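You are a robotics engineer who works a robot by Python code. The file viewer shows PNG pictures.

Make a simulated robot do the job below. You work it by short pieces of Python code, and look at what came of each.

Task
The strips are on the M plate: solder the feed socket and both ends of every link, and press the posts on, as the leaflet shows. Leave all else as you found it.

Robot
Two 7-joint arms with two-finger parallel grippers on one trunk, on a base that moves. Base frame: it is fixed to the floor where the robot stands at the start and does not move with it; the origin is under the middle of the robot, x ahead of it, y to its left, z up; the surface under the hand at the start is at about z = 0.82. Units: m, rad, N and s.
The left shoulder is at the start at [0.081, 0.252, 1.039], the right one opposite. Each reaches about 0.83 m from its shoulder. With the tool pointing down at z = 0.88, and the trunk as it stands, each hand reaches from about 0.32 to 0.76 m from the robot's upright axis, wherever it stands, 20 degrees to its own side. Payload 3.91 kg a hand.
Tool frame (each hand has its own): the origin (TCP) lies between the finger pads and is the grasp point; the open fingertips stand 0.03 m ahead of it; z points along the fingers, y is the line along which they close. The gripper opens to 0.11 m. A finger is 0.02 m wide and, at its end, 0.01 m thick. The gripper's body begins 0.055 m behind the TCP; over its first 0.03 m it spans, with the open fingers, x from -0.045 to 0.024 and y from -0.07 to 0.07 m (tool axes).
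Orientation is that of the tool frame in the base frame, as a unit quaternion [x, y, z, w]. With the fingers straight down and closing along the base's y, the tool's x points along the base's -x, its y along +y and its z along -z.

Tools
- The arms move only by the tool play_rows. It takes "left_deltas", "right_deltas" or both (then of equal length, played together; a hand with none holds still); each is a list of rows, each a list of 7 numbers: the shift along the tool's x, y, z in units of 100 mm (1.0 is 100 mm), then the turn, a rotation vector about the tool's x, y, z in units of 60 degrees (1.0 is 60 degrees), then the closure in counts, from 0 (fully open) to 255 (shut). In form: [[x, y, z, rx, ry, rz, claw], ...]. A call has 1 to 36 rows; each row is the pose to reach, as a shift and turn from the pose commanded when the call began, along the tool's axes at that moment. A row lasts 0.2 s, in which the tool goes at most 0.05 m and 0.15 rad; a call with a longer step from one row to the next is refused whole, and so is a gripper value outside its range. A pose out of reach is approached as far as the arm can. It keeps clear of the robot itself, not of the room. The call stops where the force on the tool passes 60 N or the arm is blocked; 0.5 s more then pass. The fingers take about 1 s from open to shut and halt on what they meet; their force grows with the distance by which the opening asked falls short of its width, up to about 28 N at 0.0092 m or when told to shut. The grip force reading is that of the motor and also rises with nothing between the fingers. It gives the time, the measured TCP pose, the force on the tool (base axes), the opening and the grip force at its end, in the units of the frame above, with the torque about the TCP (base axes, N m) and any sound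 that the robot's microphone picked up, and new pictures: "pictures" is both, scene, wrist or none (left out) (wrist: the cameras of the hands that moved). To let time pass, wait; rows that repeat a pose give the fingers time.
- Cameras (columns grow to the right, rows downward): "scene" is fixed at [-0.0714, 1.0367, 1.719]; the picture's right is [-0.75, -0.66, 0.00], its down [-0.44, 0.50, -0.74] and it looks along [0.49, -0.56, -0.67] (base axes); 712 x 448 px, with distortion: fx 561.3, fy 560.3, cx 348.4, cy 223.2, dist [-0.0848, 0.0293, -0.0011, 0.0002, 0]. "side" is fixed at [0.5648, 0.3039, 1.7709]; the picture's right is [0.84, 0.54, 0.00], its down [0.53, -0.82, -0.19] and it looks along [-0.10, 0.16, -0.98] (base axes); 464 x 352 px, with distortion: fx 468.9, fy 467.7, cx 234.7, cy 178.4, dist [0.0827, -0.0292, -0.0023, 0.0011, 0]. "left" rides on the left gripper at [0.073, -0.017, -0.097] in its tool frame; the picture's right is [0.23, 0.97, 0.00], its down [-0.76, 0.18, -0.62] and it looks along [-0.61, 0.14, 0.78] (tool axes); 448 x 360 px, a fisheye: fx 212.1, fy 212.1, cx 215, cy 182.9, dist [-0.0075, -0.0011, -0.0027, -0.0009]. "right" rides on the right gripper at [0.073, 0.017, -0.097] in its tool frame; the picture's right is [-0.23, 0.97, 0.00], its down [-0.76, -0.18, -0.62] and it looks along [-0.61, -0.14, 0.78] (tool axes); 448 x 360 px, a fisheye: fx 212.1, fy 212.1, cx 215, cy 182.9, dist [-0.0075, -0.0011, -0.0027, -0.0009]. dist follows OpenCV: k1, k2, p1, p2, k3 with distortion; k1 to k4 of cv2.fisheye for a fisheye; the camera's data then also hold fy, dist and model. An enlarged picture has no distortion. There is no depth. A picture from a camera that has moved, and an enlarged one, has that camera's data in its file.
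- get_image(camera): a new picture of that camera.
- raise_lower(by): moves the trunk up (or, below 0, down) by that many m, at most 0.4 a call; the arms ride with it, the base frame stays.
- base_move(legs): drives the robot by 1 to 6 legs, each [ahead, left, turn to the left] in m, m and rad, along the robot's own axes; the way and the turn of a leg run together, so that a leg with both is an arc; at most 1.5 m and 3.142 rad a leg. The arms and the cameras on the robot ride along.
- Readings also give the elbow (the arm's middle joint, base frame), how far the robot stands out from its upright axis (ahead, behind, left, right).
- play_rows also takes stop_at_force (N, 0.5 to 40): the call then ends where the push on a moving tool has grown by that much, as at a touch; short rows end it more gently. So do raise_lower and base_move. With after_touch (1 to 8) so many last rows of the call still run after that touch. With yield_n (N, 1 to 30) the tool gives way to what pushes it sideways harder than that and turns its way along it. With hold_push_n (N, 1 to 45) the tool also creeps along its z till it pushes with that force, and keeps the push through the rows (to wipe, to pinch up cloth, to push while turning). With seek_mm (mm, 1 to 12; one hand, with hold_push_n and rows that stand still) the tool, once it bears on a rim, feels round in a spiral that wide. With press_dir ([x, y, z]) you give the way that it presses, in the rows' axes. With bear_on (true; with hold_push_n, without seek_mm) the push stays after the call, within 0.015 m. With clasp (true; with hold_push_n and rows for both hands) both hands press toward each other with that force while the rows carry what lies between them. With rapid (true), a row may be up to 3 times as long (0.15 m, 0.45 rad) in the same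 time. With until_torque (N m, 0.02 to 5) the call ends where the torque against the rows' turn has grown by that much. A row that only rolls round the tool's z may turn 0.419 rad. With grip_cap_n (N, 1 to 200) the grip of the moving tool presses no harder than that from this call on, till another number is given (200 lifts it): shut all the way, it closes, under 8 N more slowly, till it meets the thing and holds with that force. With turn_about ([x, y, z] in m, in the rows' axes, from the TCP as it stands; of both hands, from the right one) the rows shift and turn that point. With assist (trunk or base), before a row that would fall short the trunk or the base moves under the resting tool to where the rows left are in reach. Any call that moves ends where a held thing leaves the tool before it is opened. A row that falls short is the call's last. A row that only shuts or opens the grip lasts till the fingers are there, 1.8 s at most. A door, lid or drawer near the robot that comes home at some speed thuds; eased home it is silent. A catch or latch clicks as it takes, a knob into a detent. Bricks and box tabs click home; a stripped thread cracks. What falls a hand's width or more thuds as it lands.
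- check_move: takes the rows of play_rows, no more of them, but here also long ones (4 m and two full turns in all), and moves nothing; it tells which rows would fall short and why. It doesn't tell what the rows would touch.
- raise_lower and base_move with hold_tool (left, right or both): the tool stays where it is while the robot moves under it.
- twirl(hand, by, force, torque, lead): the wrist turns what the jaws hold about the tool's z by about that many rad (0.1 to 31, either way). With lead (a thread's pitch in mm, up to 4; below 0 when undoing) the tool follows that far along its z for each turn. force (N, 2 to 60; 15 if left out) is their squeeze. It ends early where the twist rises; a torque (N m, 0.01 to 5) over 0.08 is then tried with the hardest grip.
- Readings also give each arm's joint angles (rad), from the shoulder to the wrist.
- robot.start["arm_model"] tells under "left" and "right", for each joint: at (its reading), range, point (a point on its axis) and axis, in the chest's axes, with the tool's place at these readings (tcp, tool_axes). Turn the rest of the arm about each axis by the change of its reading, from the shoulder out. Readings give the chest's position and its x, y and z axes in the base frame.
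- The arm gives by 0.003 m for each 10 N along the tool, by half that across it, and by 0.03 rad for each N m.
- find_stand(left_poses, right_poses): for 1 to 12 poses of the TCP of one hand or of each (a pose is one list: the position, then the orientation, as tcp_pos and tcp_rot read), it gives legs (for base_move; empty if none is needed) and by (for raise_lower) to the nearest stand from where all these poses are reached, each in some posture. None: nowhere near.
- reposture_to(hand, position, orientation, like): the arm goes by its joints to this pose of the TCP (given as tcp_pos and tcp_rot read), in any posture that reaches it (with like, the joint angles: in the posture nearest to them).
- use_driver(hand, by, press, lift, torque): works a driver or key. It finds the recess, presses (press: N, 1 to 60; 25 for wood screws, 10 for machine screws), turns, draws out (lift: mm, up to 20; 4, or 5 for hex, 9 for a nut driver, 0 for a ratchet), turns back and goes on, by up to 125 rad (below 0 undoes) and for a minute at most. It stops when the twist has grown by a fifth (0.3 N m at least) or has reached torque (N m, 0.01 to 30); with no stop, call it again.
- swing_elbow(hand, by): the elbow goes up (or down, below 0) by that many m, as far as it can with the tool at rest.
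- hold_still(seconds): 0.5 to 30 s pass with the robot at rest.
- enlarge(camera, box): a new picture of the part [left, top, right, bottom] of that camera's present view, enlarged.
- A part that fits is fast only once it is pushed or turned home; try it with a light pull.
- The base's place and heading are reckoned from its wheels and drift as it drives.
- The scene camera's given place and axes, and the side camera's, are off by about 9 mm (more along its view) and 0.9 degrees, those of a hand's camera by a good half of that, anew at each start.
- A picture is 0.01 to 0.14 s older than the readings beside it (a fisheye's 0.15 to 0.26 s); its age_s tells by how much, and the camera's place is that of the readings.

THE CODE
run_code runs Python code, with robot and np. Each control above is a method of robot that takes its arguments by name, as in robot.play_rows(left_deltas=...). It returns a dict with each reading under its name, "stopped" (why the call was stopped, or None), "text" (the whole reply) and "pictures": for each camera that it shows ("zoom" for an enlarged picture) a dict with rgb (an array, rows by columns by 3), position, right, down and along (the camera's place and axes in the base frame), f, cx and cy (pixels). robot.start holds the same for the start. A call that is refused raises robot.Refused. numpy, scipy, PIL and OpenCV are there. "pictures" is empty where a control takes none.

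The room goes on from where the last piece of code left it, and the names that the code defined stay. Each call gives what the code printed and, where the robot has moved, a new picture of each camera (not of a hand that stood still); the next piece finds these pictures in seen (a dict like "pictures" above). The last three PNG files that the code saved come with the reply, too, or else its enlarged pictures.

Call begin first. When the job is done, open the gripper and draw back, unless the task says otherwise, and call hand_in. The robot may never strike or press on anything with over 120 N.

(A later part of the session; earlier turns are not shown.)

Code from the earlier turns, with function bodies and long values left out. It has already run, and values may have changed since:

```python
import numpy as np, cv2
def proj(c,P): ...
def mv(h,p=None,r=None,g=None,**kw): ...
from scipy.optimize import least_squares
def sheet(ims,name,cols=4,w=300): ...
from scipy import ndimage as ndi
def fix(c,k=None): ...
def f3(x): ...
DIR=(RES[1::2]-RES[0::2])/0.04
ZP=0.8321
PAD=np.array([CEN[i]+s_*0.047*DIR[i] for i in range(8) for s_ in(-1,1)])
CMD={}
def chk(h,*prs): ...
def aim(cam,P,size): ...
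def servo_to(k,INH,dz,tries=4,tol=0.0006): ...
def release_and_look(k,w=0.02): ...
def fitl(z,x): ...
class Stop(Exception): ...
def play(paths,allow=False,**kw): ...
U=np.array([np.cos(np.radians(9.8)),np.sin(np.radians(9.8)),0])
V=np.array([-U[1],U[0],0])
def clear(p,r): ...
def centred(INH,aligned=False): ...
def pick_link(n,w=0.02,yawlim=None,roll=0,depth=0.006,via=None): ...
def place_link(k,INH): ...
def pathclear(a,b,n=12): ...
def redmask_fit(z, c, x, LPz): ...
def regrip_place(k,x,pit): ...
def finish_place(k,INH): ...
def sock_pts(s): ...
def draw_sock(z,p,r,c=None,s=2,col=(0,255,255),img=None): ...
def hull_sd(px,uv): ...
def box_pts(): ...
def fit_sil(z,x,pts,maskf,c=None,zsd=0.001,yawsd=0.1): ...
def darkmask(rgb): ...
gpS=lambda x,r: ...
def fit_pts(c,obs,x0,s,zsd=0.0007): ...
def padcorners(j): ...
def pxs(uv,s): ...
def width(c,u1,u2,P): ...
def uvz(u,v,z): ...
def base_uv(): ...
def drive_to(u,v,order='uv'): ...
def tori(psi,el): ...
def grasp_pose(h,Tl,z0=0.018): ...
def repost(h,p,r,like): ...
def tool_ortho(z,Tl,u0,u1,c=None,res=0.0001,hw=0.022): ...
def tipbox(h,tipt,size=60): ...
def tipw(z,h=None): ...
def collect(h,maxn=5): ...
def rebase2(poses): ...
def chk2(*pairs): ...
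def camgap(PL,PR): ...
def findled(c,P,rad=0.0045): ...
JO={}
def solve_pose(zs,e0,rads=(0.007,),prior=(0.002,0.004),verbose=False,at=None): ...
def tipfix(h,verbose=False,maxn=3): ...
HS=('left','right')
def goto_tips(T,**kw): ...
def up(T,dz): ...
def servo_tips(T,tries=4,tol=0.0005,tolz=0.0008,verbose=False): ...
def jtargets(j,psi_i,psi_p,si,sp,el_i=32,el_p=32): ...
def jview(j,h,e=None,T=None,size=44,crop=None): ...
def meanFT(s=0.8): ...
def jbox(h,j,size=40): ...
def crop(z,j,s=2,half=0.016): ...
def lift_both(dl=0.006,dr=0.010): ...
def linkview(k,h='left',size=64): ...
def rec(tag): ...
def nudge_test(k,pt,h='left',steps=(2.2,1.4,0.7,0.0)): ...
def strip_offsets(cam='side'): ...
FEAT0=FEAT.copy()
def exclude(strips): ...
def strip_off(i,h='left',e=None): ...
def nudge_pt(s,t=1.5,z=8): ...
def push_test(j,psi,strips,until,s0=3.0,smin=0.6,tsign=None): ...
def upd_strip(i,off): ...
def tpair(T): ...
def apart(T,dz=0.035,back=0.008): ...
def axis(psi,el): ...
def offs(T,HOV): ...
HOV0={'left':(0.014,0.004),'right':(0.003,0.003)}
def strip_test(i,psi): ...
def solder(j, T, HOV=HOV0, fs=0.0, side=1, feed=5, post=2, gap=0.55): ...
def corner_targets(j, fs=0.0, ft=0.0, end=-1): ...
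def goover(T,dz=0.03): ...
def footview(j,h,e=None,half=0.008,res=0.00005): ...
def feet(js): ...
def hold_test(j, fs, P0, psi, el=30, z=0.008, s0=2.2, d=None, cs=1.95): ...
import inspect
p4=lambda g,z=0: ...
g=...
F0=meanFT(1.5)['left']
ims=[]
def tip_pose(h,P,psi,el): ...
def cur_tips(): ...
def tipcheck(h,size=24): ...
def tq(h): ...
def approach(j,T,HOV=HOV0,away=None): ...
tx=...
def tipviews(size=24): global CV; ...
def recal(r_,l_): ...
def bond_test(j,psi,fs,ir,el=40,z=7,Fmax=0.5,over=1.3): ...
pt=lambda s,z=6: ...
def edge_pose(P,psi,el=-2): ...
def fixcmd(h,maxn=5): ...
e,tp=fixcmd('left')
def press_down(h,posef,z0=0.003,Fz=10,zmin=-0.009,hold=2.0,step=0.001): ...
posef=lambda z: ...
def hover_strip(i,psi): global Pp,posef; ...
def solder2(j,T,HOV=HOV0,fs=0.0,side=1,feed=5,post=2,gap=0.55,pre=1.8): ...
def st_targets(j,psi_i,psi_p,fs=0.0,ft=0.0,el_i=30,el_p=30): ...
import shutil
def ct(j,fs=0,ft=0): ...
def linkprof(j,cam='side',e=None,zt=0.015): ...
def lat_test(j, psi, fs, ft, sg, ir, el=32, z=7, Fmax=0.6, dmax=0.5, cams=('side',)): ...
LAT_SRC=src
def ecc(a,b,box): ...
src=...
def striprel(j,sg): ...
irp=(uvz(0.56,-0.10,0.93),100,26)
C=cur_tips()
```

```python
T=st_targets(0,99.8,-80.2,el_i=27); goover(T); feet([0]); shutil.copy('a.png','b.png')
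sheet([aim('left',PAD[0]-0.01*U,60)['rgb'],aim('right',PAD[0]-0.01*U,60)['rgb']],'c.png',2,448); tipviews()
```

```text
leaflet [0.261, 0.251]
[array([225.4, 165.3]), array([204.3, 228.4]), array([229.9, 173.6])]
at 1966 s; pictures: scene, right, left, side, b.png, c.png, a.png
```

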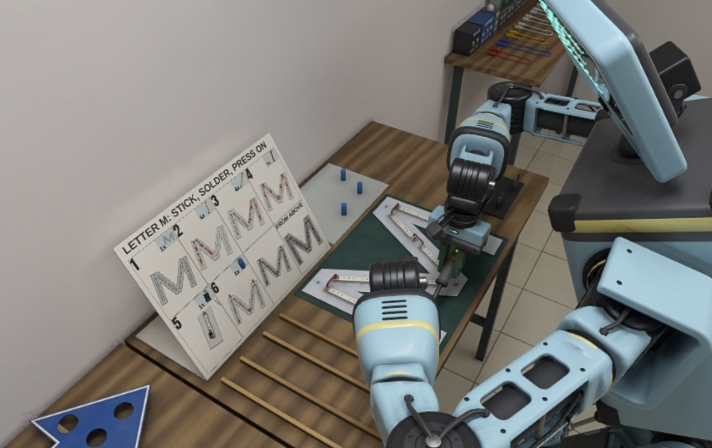

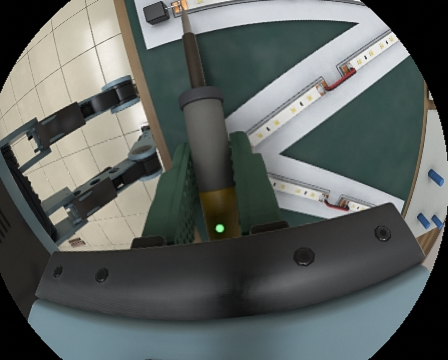

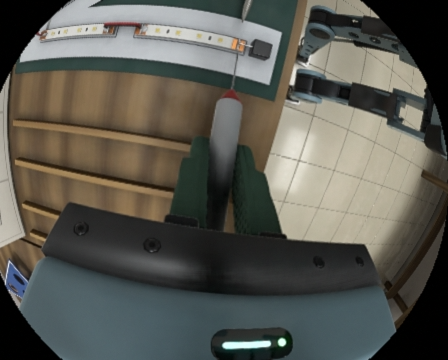

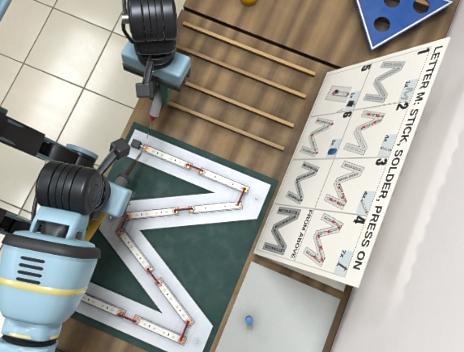

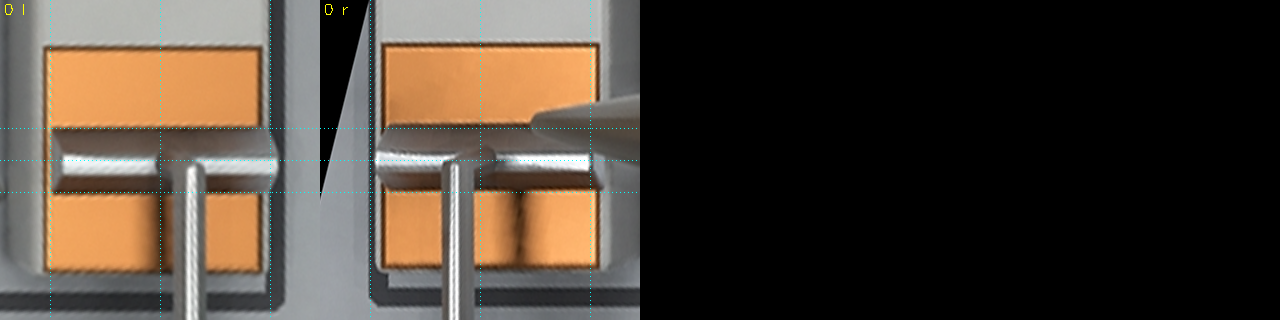

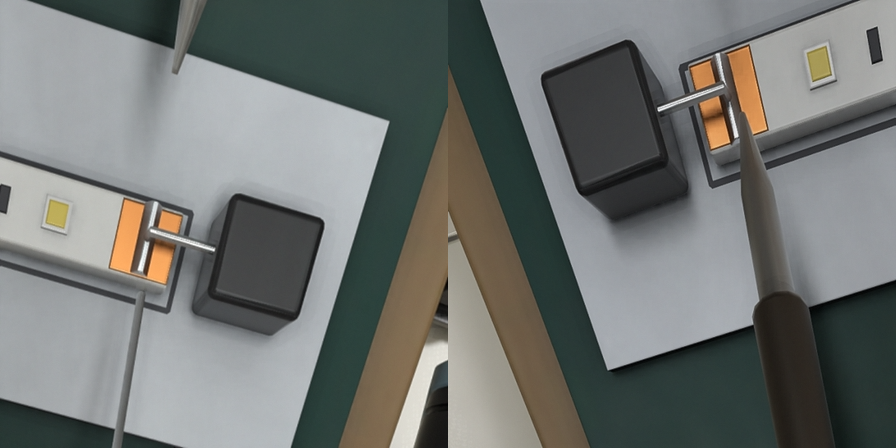

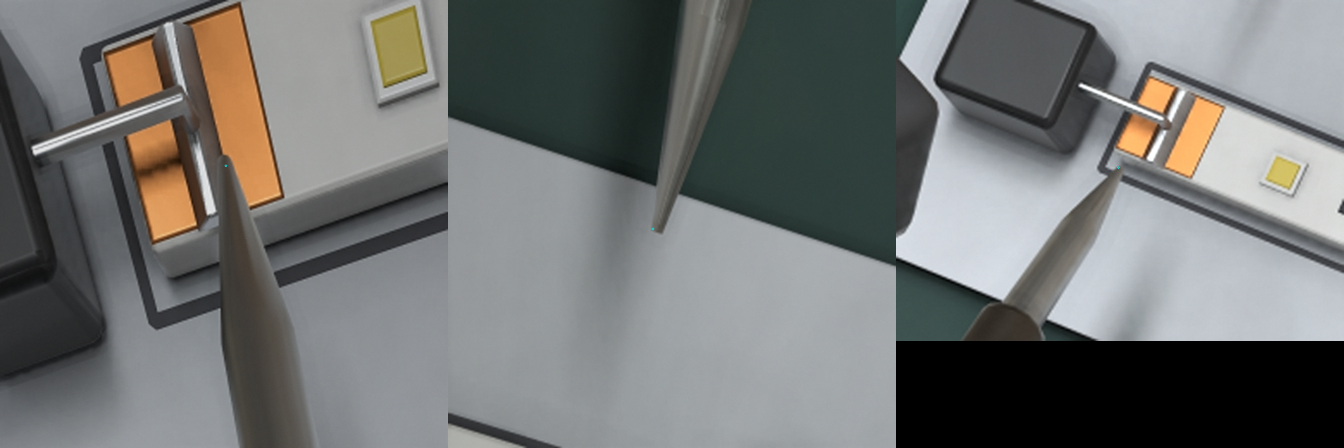

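```python
recal((225.8,161),(209,229))
T=st_targets(0,99.8,-80.2,-0.1,-0.3,el_i=27); approach(0,T,HOV0); pre=tipcheck('right',30)
log=solder2(0,T,HOV0,fs=-0.1,side=1,gap=0.55)
sheet([pre]+(log or [])+[tipcheck('right',30)],'b.png',5,300); feet([0])
```

```text
[0.23, 0.23] new [97.1339 -0.4967 77.1121] old [97.0129 -0.3852 77.4254]
{'left': 0.0, 'right': np.float64(10.811678621702104)}
joint 0 every row is in reach camgap 0.079 leaflet [0.246, 0.254]
   left err u,v,z [ 1.75 -0.38 -0.65] sd [0.02 0.04 0.12]
   right err u,v,z [-0.96  0.29  0.57] sd [0.02 0.04 0.07]
   left err u,v,z [0.24 0.35 0.21] sd [0.02 0.04 0.11]
   right err u,v,z [-0.25  0.37  0.71] sd [0.02 0.03 0.06]
   right err u,v,z [ 0.07  0.41 -0.84] sd [0.02 0.03 0.06]
   left err u,v,z [-0.6  -0.13  0.22] sd [0.02 0.04 0.12]
   left err u,v,z [ 0.5  -0.01  0.3 ] sd [0.02 0.04 0.11]
  torques 0.04 0.02
  step 2.1 iron [ 3.2 -1.1  1.8] wire  Ty 0.01 F [ 0.   0.9 -1.5]
  step 2.8 iron [ 3.5 -1.1  1.8] wire  Ty -0.0 F [ 0.2 -0.5 -1.6]
  step 3.5 iron [ 3.4 -1.1  1.5] wire  Ty 0.02 F [ 0.2  0.2 -1.2]
  step 4.2 iron [ 2.5 -1.5  0.9] wire  Ty 0.08 F [0.1 0.2 0.1]
  step 4.9 iron [ 2.5 -1.4  0.8] wire  Ty 0.12 F [ 0.2 -0.2  0.7]
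  step 5.6 iron [ 1.6 -0.3  0.7] wire  Ty 0.17 F [-0.3 -0.3  0.3]
  heated 7.1 iron [ 1.  -0.7  0.7] wire  Ty 0.14 F [ 0.3 -0.2 -0.4]
  fed 9.7 iron [ 1.  -0.7  0.6] wire [2.6 1.5 1.3] Ty 0.11 F [-0.4 -0.1 -0.7]
  contact for 5.7
  lifted 14.5 iron [ 2.3 -8.1 11.2] wire [ 3.  13.1 11.7] Ty 0.05 F [ 0.  -0.1 -1.5]
at 1988 s; pictures: scene, right, left, side, b.png, a.png
```

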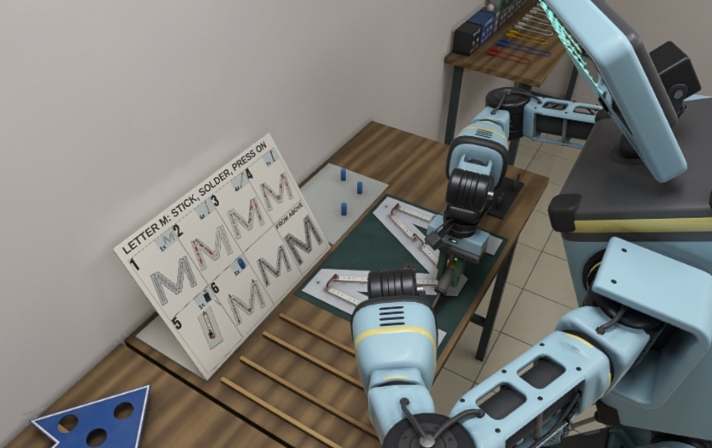

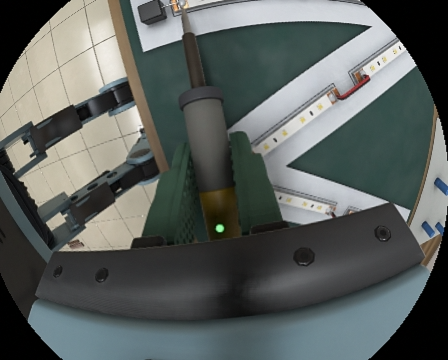

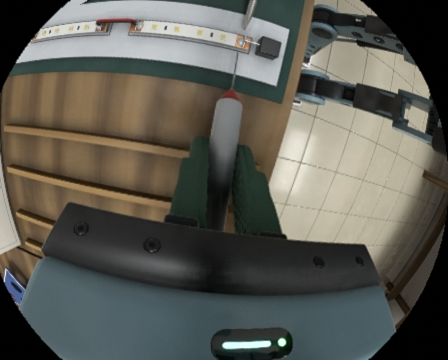

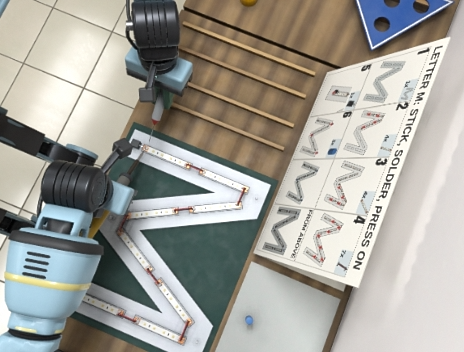

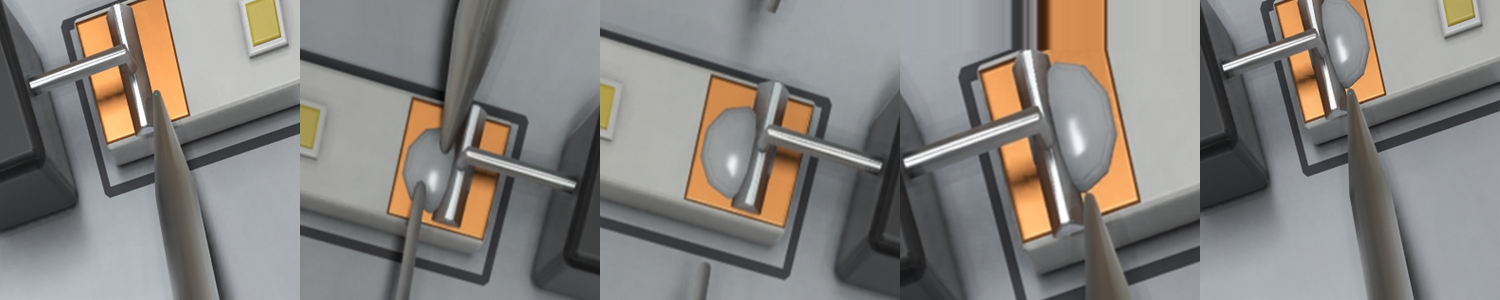

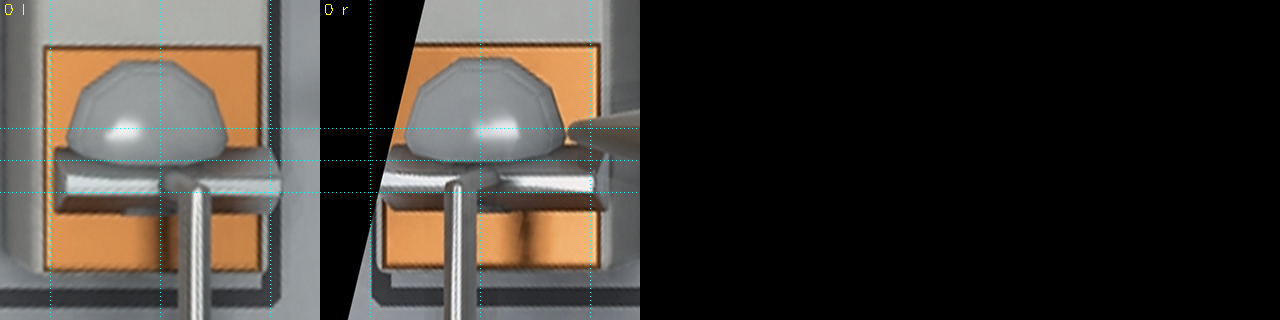

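```python
Pb_=PAD[0]-0.0316*U+[0,0,0.004]; pt=lambda g,z=0:{'left':(Pb_-(0.00065+g*1e-3)*U+[0,0,z*1e-3],-66,32)}
ir=(uvz(0.42,0.20,0.92),100,26)
tx=chk2((tip_pose('left',*pt(6,45)['left']),tip_pose('right',*ir)),(tip_pose('left',*pt(0)['left']),tip_pose('right',*ir))); assert 'every' in tx,tx
C=cur_tips(); goto_tips({h:(np.r_[C[h][0][:2],max(C[h][0][2],ZP+0.04)],*C[h][1:]) for h in HS},v=0.008,quiet=True)
goto_tips({'right':ir},v=0.015,w=0.06,quiet=True); goto_tips(pt(6,40),v=0.015,w=0.06,quiet=True)
goto_tips(pt(6,18),v=0.005,hold=2,quiet=True); servo_tips(pt(6,18),tries=1); goto_tips(pt(5,0),v=0.003,hold=2,quiet=True); servo_tips(pt(5,0),tries=1)
goto_tips(pt(2.5),v=0.001,hold=2,quiet=True); servo_tips(pt(2.5),tries=1)
ims=[footview(0,'left')]; zA=aim('side',PAD[0]-0.015*U,26); F0=meanFT(4)['left']; g=1.0
for i in range(9):
    goto_tips(pt(g),v=0.0005,hold=2,quiet=True); F=meanFT(4)['left']-F0; P,e,tp=tipfix('left',maxn=5); gm=-(P-Pb_)@U*1e3-0.65; print(round(g,2),'seen',round(gm,2),'F',round(-F@U,2))
    if -F@U>0.45 or gm<-1.0: break
    g-=0.4
ims.append(footview(0,'left',e)); zB=aim('side',PAD[0]-0.015*U,26)
goto_tips(pt(4),v=0.001,quiet=True); goto_tips(pt(6,45),v=0.006,quiet=True)
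sheet(ims+[zA['rgb'],zB['rgb']],'a.png',4,340)
```

```text
Traceback (most recent call last):
  File "code174", line 3, in <module>
    tx=chk2((tip_pose('left',*pt(6,45)['left']),tip_pose('right',*ir)),(tip_pose('left',*pt(0)['left']),tip_pose('right',*ir))); assert 'every' in tx,tx
                                                                                                                                        ^^^^^^^^^^^^^
AssertionError: left hand would fall short: row 1, 2 (row 1: joint 4 at its end (1 is at the shoulder); short by 0.026 m and 0.087 rad; the last pose is in reach with the trunk moved by 0.05 m; with assist the robot looks for a place from which the rows are in reach)
at 1988 s; pictures: scene, side
```

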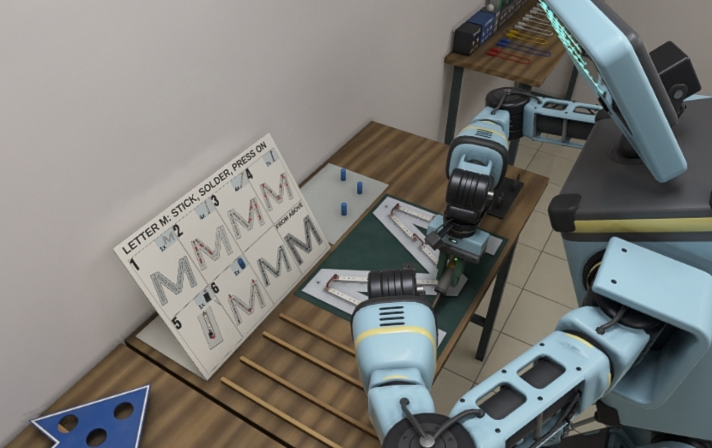

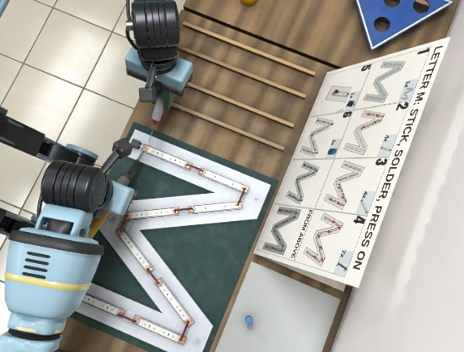

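```python
Pb_=PAD[0]-0.0136*U+0.0045*V+[0,0,0.005]; pt=lambda g,z=0:{'left':(Pb_+(0.00065+g*1e-3)*U+[0,0,z*1e-3],-95,32)}
tx=chk2((tip_pose('left',*pt(6,40)['left']),tip_pose('right',*ir)),(tip_pose('left',*pt(0)['left']),tip_pose('right',*ir))); assert 'every' in tx,tx
C=cur_tips(); goto_tips({h:(np.r_[C[h][0][:2],max(C[h][0][2],ZP+0.04)],*C[h][1:]) for h in HS},v=0.008,quiet=True)
goto_tips({'right':ir},v=0.015,w=0.06,quiet=True); goto_tips(pt(6,35),v=0.015,w=0.06,quiet=True)
goto_tips(pt(6,15),v=0.005,hold=2,quiet=True); servo_tips(pt(6,15),tries=1); goto_tips(pt(5,1),v=0.003,hold=2,quiet=True); servo_tips(pt(5,1),tries=1)
goto_tips(pt(2.8),v=0.001,hold=2,quiet=True); servo_tips(pt(2.8),tries=1)
ims=[footview(0,'left')]; zA=aim('side',PAD[0]-0.015*U,26); F0=meanFT(4)['left']; g=1.2
for i in range(9):
    goto_tips(pt(g),v=0.0005,hold=2,quiet=True); F=meanFT(4)['left']-F0; P,e,tp=tipfix('left',maxn=5); gm=(P-Pb_)@U*1e3-0.65; print(round(g,2),'seen',round(gm,2),'F',round(F@U,2))
    if F@U>0.45 or gm<-1.0: break
    g-=0.4
ims.append(footview(0,'left',e)); zB=aim('side',PAD[0]-0.015*U,26)
goto_tips(pt(4),v=0.001,quiet=True); goto_tips(pt(6,40),v=0.006,quiet=True)
sheet(ims+[zA['rgb'],zB['rgb']],'a.png',4,340)
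```

```text
left err u,v,z [-0.08 -0.13 -0.91] sd [0.07 0.11 0.32]
   left err u,v,z [-0.22 -0.33  0.71] sd [0.03 0.07 0.33]
   left err u,v,z [ 0.07  0.1  -0.25] sd [0.03 0.08 0.34]
1.2 seen 1.19 F 0.07
0.8 seen 1.19 F -0.14
0.4 seen 0.27 F 0.26
-0.0 seen 0.26 F 0.1
-0.4 seen 0.14 F 1.33
at 2031 s; pictures: scene, right, left, side, a.png
```

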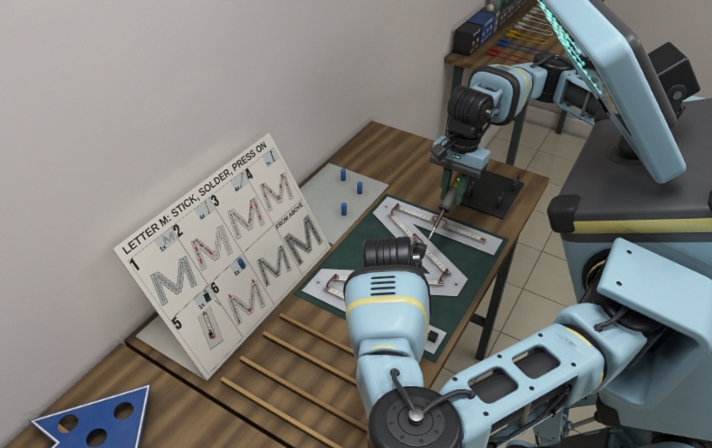

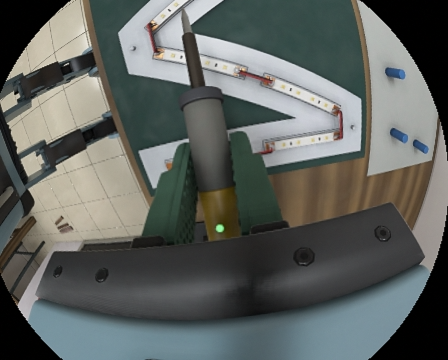

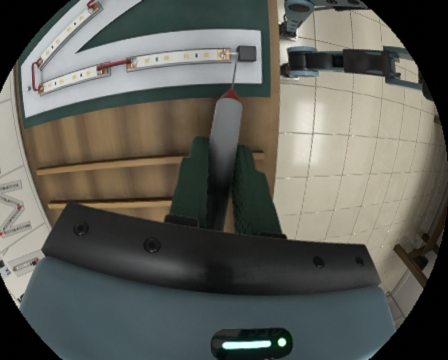

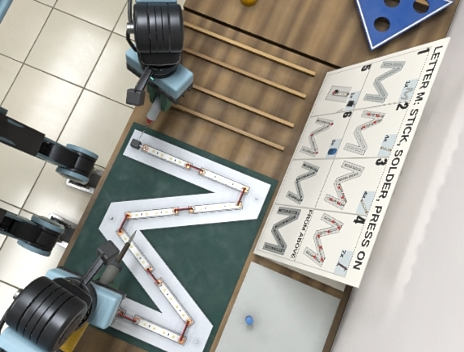

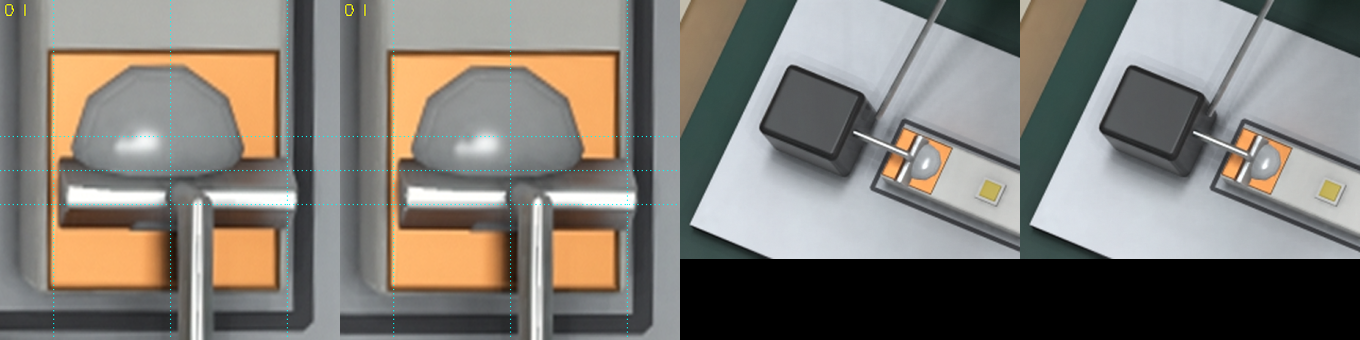

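```python
def relshift(zA,zB,i,n):
    c=fix(zA); Pc=(PAD[2*i]+PAD[2*i+1])/2; Pc[2]=ZP; D=DIR[i]
    A=cv2.GaussianBlur(zA['rgb'][...,2].astype(np.float32),(0,0),0.9); B=ndi.spline_filter(cv2.GaussianBlur(zB['rgb'][...,2].astype(np.float32),(0,0),0.9)); A=ndi.spline_filter(A)
    def est(al,ac):
        a,b=np.meshgrid(al,ac); Q=Pc+a.reshape(-1,1)*1e-3*D+b.reshape(-1,1)*1e-3*n; uv=proj(c,Q); k=(uv[:,0]>4)&(uv[:,0]<459)&(uv[:,1]>4)&(uv[:,1]<349); uv=uv[k]
        dn=proj(c,Pc+1e-3*n)-proj(c,Pc); dd=proj(c,Pc+1e-3*D)-proj(c,Pc); ref=ndi.map_coordinates(A,uv.T[::-1],prefilter=False)
        g=lambda k:np.r_[ndi.map_coordinates(B,(uv+k[0]*dn+k[1]*dd).T[::-1],prefilter=False)*k[2]+k[3]-ref,k[1]*20]
        return least_squares(g,[0,0,1,0],x_scale=[.1,.1,.1,10],loss='soft_l1',f_scale=4).x[0]
    par=(c['position']-Pc)@n/(c['position'][2]-ZP)*5.6
    return est(np.r_[np.arange(-34,-6,.25),np.arange(6,34,.25)],np.arange(-3.6,3.7,.25)),est(np.arange(-40,40,.4),np.arange(max(7.6+par,7.0),30,.25))
def comp_test(i,psi,el=32,Fmin=0.6):
    d=np.array([np.cos(np.radians(psi)),np.sin(np.radians(psi)),0]); n=np.cross([0,0,1],DIR[i]); n=n*np.sign(n@d); P0=(PAD[2*i]+PAD[2*i+1])/2; P0[2]=ZP-0.002
    pt=lambda g,z=0:{'left':(P0-(0.0066+g*1e-3)*n+[0,0,z*1e-3],psi,el)}
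    t=chk('left',tip_pose('left',*pt(4,40)['left']),tip_pose('left',*pt(0)['left'])); assert 'every' in t,t
    assert camgap(tip_pose('left',*pt(4,40)['left']),CMD['right'])>0.1 and pathclear(CMD['left'],tip_pose('left',*pt(4,40)['left']))[1]>0.03
    C=cur_tips(); goto_tips({'left':(np.r_[C['left'][0][:2],max(C['left'][0][2],ZP+0.038)],*C['left'][1:])},v=0.008,quiet=True)
    goto_tips(pt(4,40),v=0.015,w=0.06,quiet=True); goto_tips(pt(4,8),v=0.004,hold=2,quiet=True); q=lambda T:servo_tips(T,tries=1)
    with contextlib.redirect_stdout(io.StringIO()):
        q(pt(4,8)); goto_tips(pt(2),v=0.001,hold=2,quiet=True); q(pt(2))
    F0=meanFT(5)['left']; z0=aim('side',P0,58); g=0.5
    for k in range(9):
        goto_tips(pt(g),v=0.0005,hold=2,quiet=True); F=meanFT(2)['left']-F0
        if -F@n>Fmin-0.2:
            F=meanFT(6)['left']-F0
            if -F@n>Fmin: break
        z1=aim('side',P0,58); s_,p_=relshift(z0,z1,i,n)
        if s_-p_>0.25: break
        g-=0.35
    z1=aim('side',P0,58); goto_tips(pt(2),v=0.001,hold=2,quiet=True); F2=meanFT(5)['left']; z2=aim('side',P0,58); f=-(F+F0-(F0+F2)/2)@n
    a=relshift(z0,z1,i,n); b=relshift(z2,z1,i,n)
    print('strip',i,'g',round(g,2),'F',round(f,2),'strip/plate vs before',np.round(a,3),'vs after',np.round(b,3),'=> mm/N',round((a[0]-a[1])/f,3),round((b[0]-b[1])/f,3))
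    goto_tips(pt(4,38),v=0.006,quiet=True); return z1['rgb']
import io,contextlib
goto_tips({'right':(uvz(0.50,-0.12,0.93),100,24)},v=0.015,w=0.06,quiet=True)
ims=[comp_test(0,-80.2),comp_test(1,-70),comp_test(2,-52),comp_test(3,-52)]; sheet(ims,'a.png',4,350)
```

```text
strip 0 g -1.95 F 2.16 strip/plate vs before [0.063 0.06 ] vs after [0.003 0.   ] => mm/N 0.001 0.001
strip 1 g -1.95 F 1.52 strip/plate vs before [0.611 0.604] vs after [-0.001  0.002] => mm/N 0.005 -0.002
strip 2 g -1.25 F 0.72 strip/plate vs before [0.048 0.035] vs after [0.012 0.003] => mm/N 0.017 0.013
strip 3 g -2.3 F 2.27 strip/plate vs before [0.059 0.052] vs after [0.004 0.002] => mm/N 0.003 0.001
at 2251 s; pictures: scene, right, left, side, a.png
```

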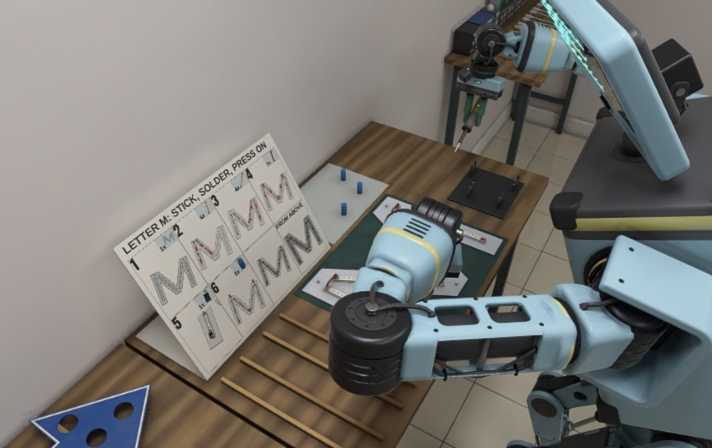

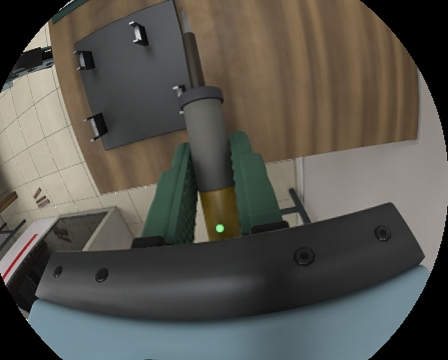

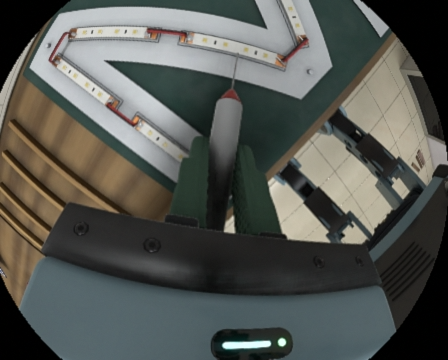

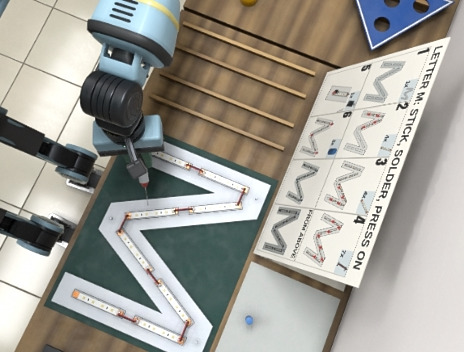

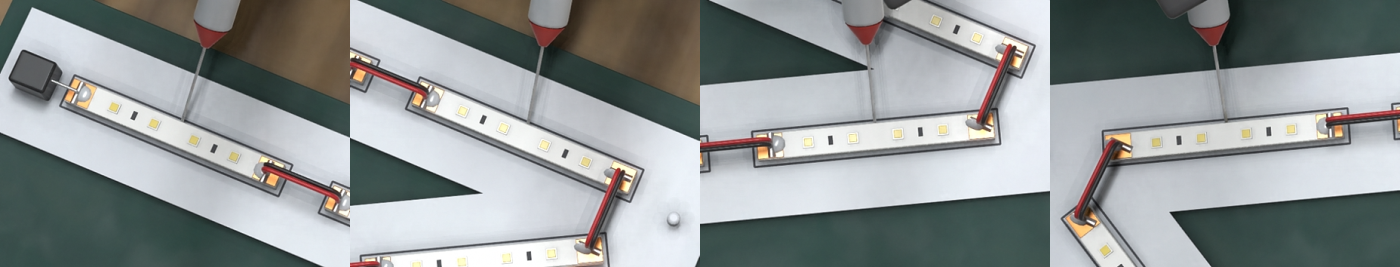

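```python
goto_tips({'right':(uvz(0.50,-0.16,0.94),100,24)},v=0.015,w=0.06,quiet=True)
def press_strip(i,psi):
    P_=(PAD[2*i]+PAD[2*i+1])/2; P_[2]=ZP; t=chk('left',edge_pose(P_+[0,0,0.06],psi),edge_pose(P_,psi)); assert 'every' in t,t
    print('press',i,np.round(clear(*edge_pose(P_,psi)),3)); assert clear(*edge_pose(P_,psi))[1]>0.04
    if CMD['left'][0][2]<0.93: mv('left',np.r_[CMD['left'][0][:2],0.93],v=0.008,quiet=True)
    hover_strip(i,psi); press_down('left',posef,z0=0.001)
    mv('left',*posef(0.004),v=0.001,quiet=True,allow=True); mv('left',*posef(0.07),v=0.008,quiet=True)
C=cur_tips(); goto_tips({'left':(np.r_[C['left'][0][:2],ZP+0.06],*C['left'][1:])},v=0.008,quiet=True)
press_strip(2,-58)
```

```text
press 2 [ 0.273  0.087 -0.274]
[ 0.273  0.116 -0.274]
left tcp err [-0.04 -1.53  0.22] rot [ 0.08 -0.24  0.26] sd [0.04 0.03 0.04]
left tcp err [-0.   -0.22  0.21] rot [ 0.19 -0.18 -0.08] sd [0.03 0.02 0.03]
  z 0.0 F [-0.7 -0.9  0.2] T [-0.01  0.01 -0.01]
  z -1.0 F [ 0.9 -1.1  1. ] T [ 0.05 -0.03  0.03]
  z -2.0 F [-0.3  0.2  2.8] T [-0.04 -0.02  0.  ]
  z -3.0 F [-0.7  1.   4.6] T [-0.08 -0.01  0.02]
  z -4.0 F [-1.1  0.5  6.4] T [-0.05 -0.06  0.  ]
  z -5.0 F [-1.   0.3  7.6] T [-0.09 -0.01  0.  ]
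  z -6.0 F [-1.5  0.8 10.5] T [-0.04 -0.04 -0.01]
  held [-1.8  0.9  9.8] []
at 2276 s; pictures: scene, right, left, side, 4613_zoom.png, 4614_zoom.png, 4615_zoom.png
```

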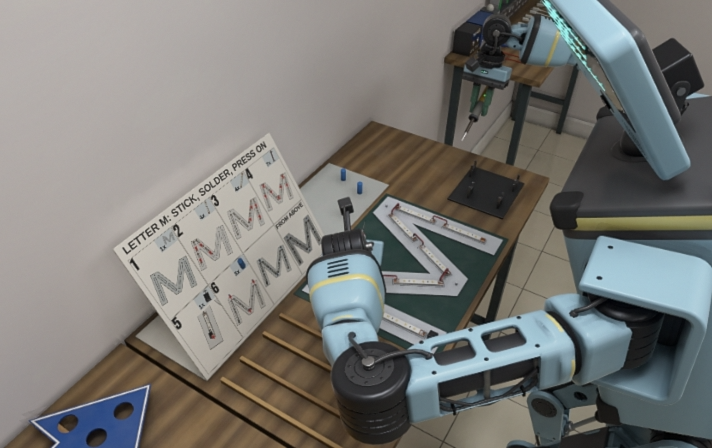

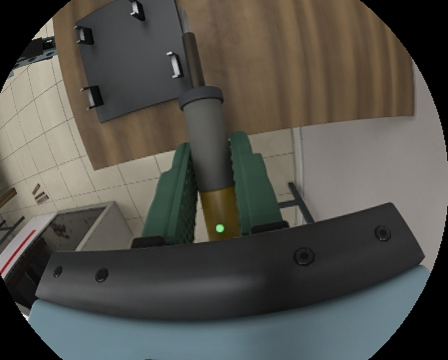

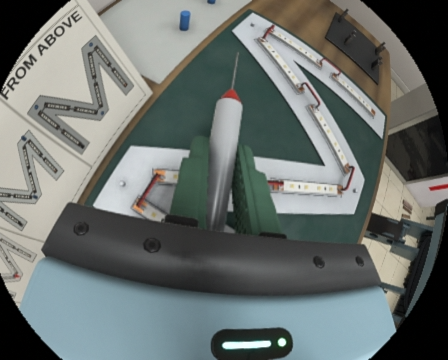

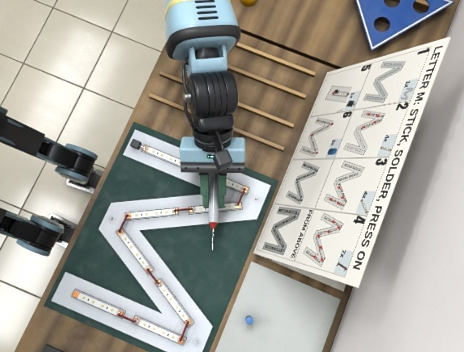

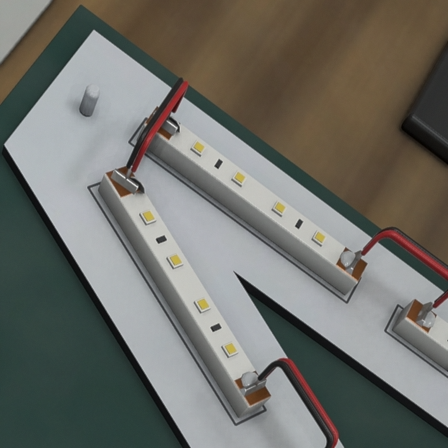

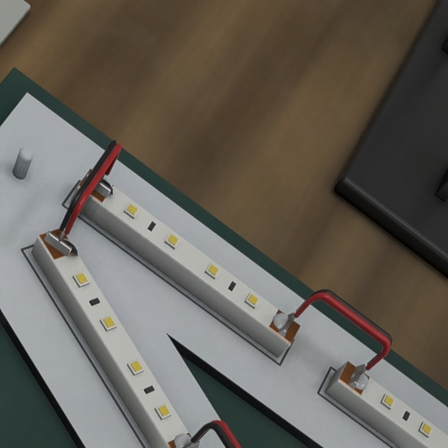

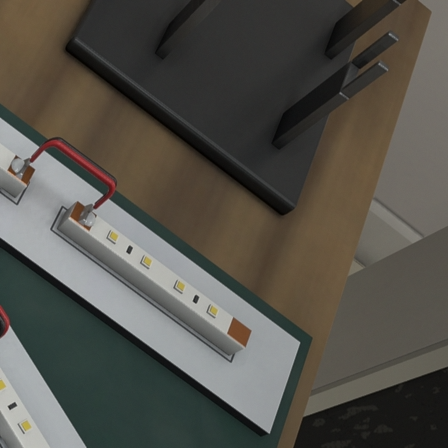

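```python
press_strip(6,-80.2); press_strip(7,-80.2)
sheet([aim('side',uvz(0.47,0.1,ZP),120)['rgb']],'a.png',1,600)
```

```text
press 6 [ 0.259  0.108 -0.023]
[ 0.259  0.1   -0.264]
left tcp err [-1.   -1.17 -0.17] rot [-0.03 -0.01  0.18] sd [0.19 0.39 1.03]
left tcp err [-0.64 -0.24 -0.4 ] rot [-0.24  0.03 -0.11] sd [0.34 0.33 0.98]
  z 0.0 F [-0.  -0.7  0.6] T [ 0.03 -0.02 -0.02]
  z -1.0 F [-0.2 -0.7  0.8] T [-0.04 -0.05  0.02]
  z -2.0 F [ 0.3 -0.1  4. ] T [-0.05  0.   -0.01]
  z -3.0 F [-0.5 -0.8  4.8] T [-0.06  0.01  0.02]
  z -4.0 F [-0.8  0.5  7.2] T [-0.06  0.    0.01]
  z -5.0 F [-2.6  2.8  8.5] T [-0.03  0.04  0.02]
  held [-2.9  1.9  8.3] []
press 7 [ 0.389  0.206 -0.023]
[ 0.264  0.139 -0.023]
left tcp err [-1.66 -0.4   0.39] rot [0.2  0.07 0.07] sd [0.11 0.19 0.38]
left tcp err [0.4  0.32 1.43] rot [-0.   -0.27  0.03] sd [0.13 0.15 0.34]
  z 0.0 F [-0.2 -0.4 -0.5] T [-0.02  0.    0.  ]
  z -1.0 F [-0.2 -0.1  0.9] T [0.02 0.02 0.  ]
  z -2.0 F [ 0.8 -0.4  0.8] T [-0.01  0.    0.03]
  z -3.0 F [ 0.2 -0.1  4.1] T [-0.02  0.01 -0.02]
  z -4.0 F [0.1 0.9 3.6] T [-0.08 -0.01  0.  ]
  z -5.0 F [0.4 0.7 7.1] T [-0.11  0.   -0.01]
  z -6.0 F [0.5 2.5 9.6] T [-0.06 -0.03  0.04]
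  held [0.6 2.2 8.7] []
at 2322 s; pictures: scene, left, side, a.png
```

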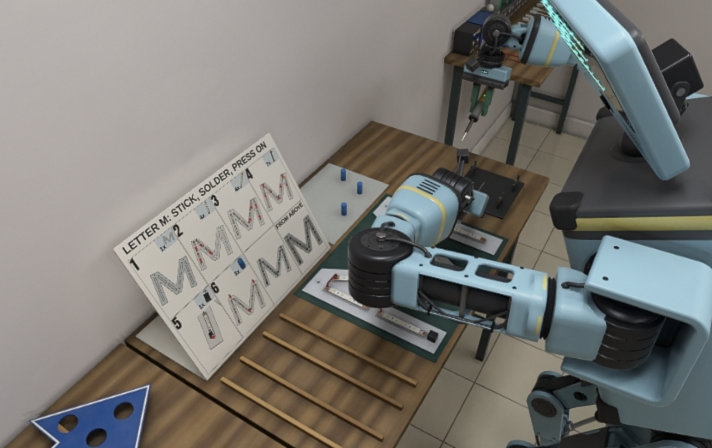

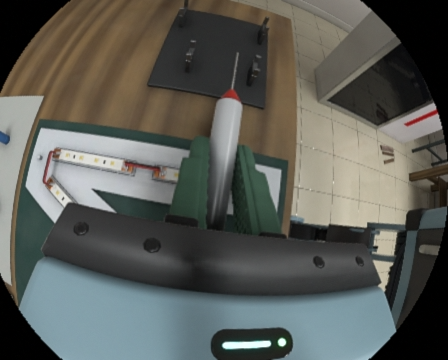

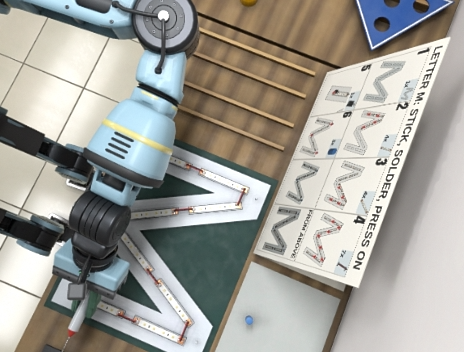

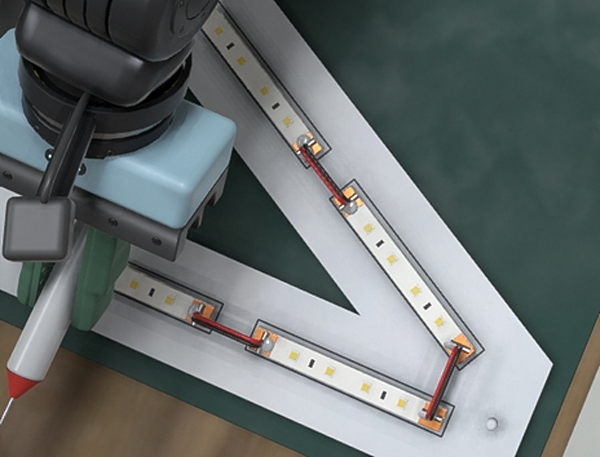

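```python
goto_tips({'left':(uvz(0.40,0.07,0.90),-45,32)},v=0.015,w=0.06,quiet=True)
ims=[comp_test(7,-42),comp_test(6,-42),comp_test(5,-62),comp_test(4,-62)]; sheet(ims,'a.png',4,350)
```

```text
strip 7 g -0.9 F 0.83 strip/plate vs before [0.017 0.017] vs after [0.003 0.002] => mm/N -0.001 0.001
strip 6 g -1.6 F 2.4 strip/plate vs before [0.068 0.065] vs after [0.013 0.007] => mm/N 0.001 0.003
strip 5 g -1.25 F 0.72 strip/plate vs before [0.715 0.019] vs after [0.686 0.002] => mm/N 0.971 0.954
strip 4 g -1.6 F 1.67 strip/plate vs before [0.041 0.039] vs after [-0.001  0.   ] => mm/N 0.001 -0.001
at 2515 s; pictures: scene, left, side, a.png
```

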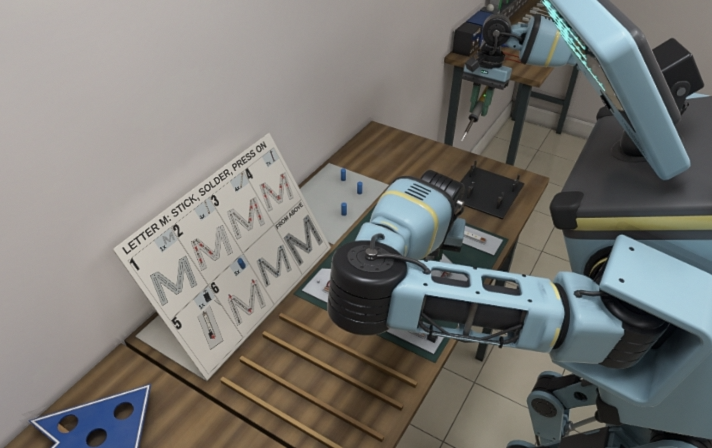

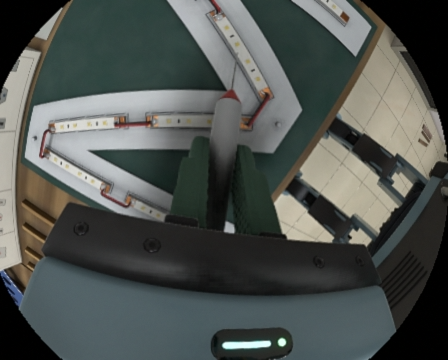

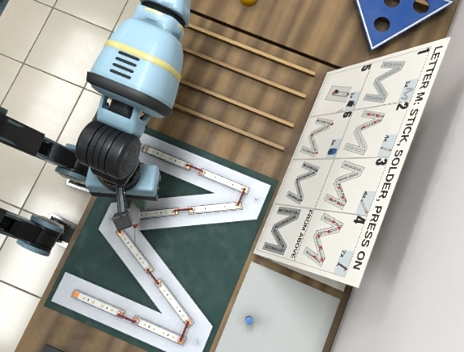

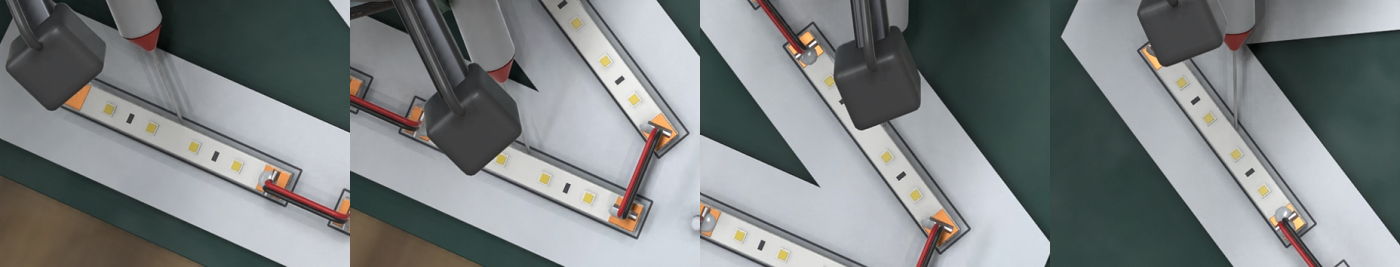

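```python
ims=[comp_test(5,-62,el=20),comp_test(3,-52),comp_test(2,-52),comp_test(1,-70)]; sheet(ims,'a.png',4,350)
```

```text
strip 5 g -0.9 F 1.71 strip/plate vs before [0.042 0.045] vs after [-0.003  0.   ] => mm/N -0.001 -0.002
strip 3 g -1.25 F 2.19 strip/plate vs before [0.045 0.04 ] vs after [ 0.001 -0.001] => mm/N 0.002 0.001
strip 2 g -1.95 F 1.66 strip/plate vs before [0.038 0.046] vs after [-0.001  0.004] => mm/N -0.005 -0.003
strip 1 g -2.65 F 0.32 strip/plate vs before [-0.001  0.005] vs after [-0.007 -0.   ] => mm/N -0.022 -0.019
at 2704 s; pictures: scene, left, side, a.png
```

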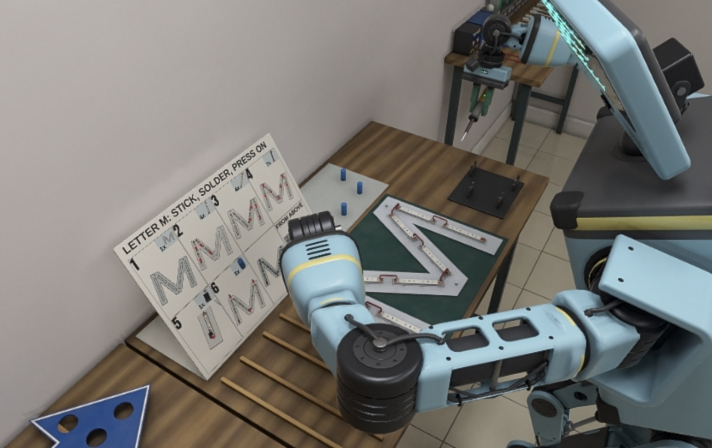

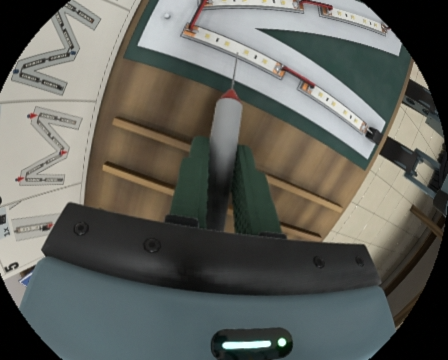

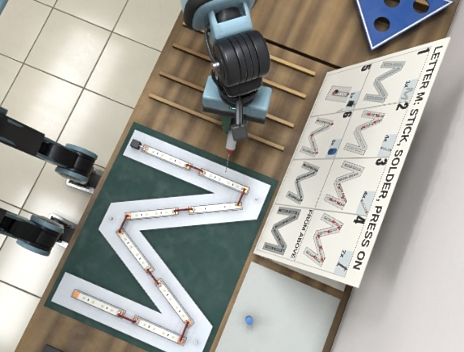

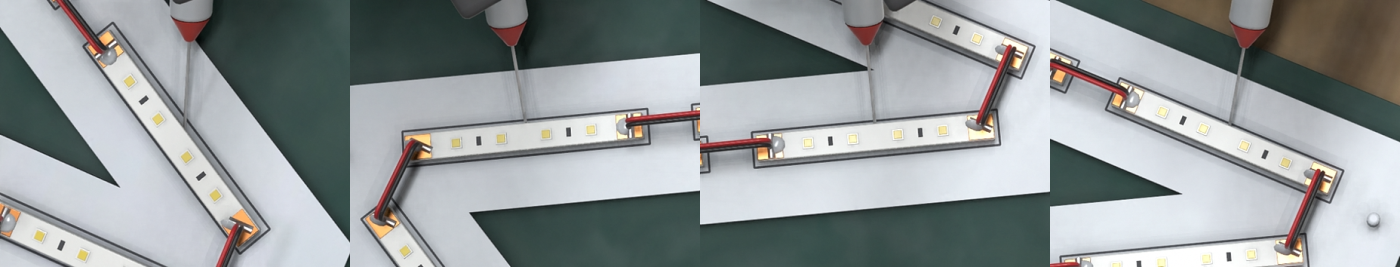

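```python
src=inspect.getsource(comp_test).replace('range(9)','range(13)').replace('g=0.5','g=-0.3'); exec(src)
ims=[comp_test(1,-80),tipcheck('left')]; sheet(ims,'a.png',2,400)
```

```text
strip 1 g -1.7 F 1.45 strip/plate vs before [0.032 0.029] vs after [-0.     0.001] => mm/N 0.002 -0.001
at 2746 s; pictures: scene, left, side, a.png
```

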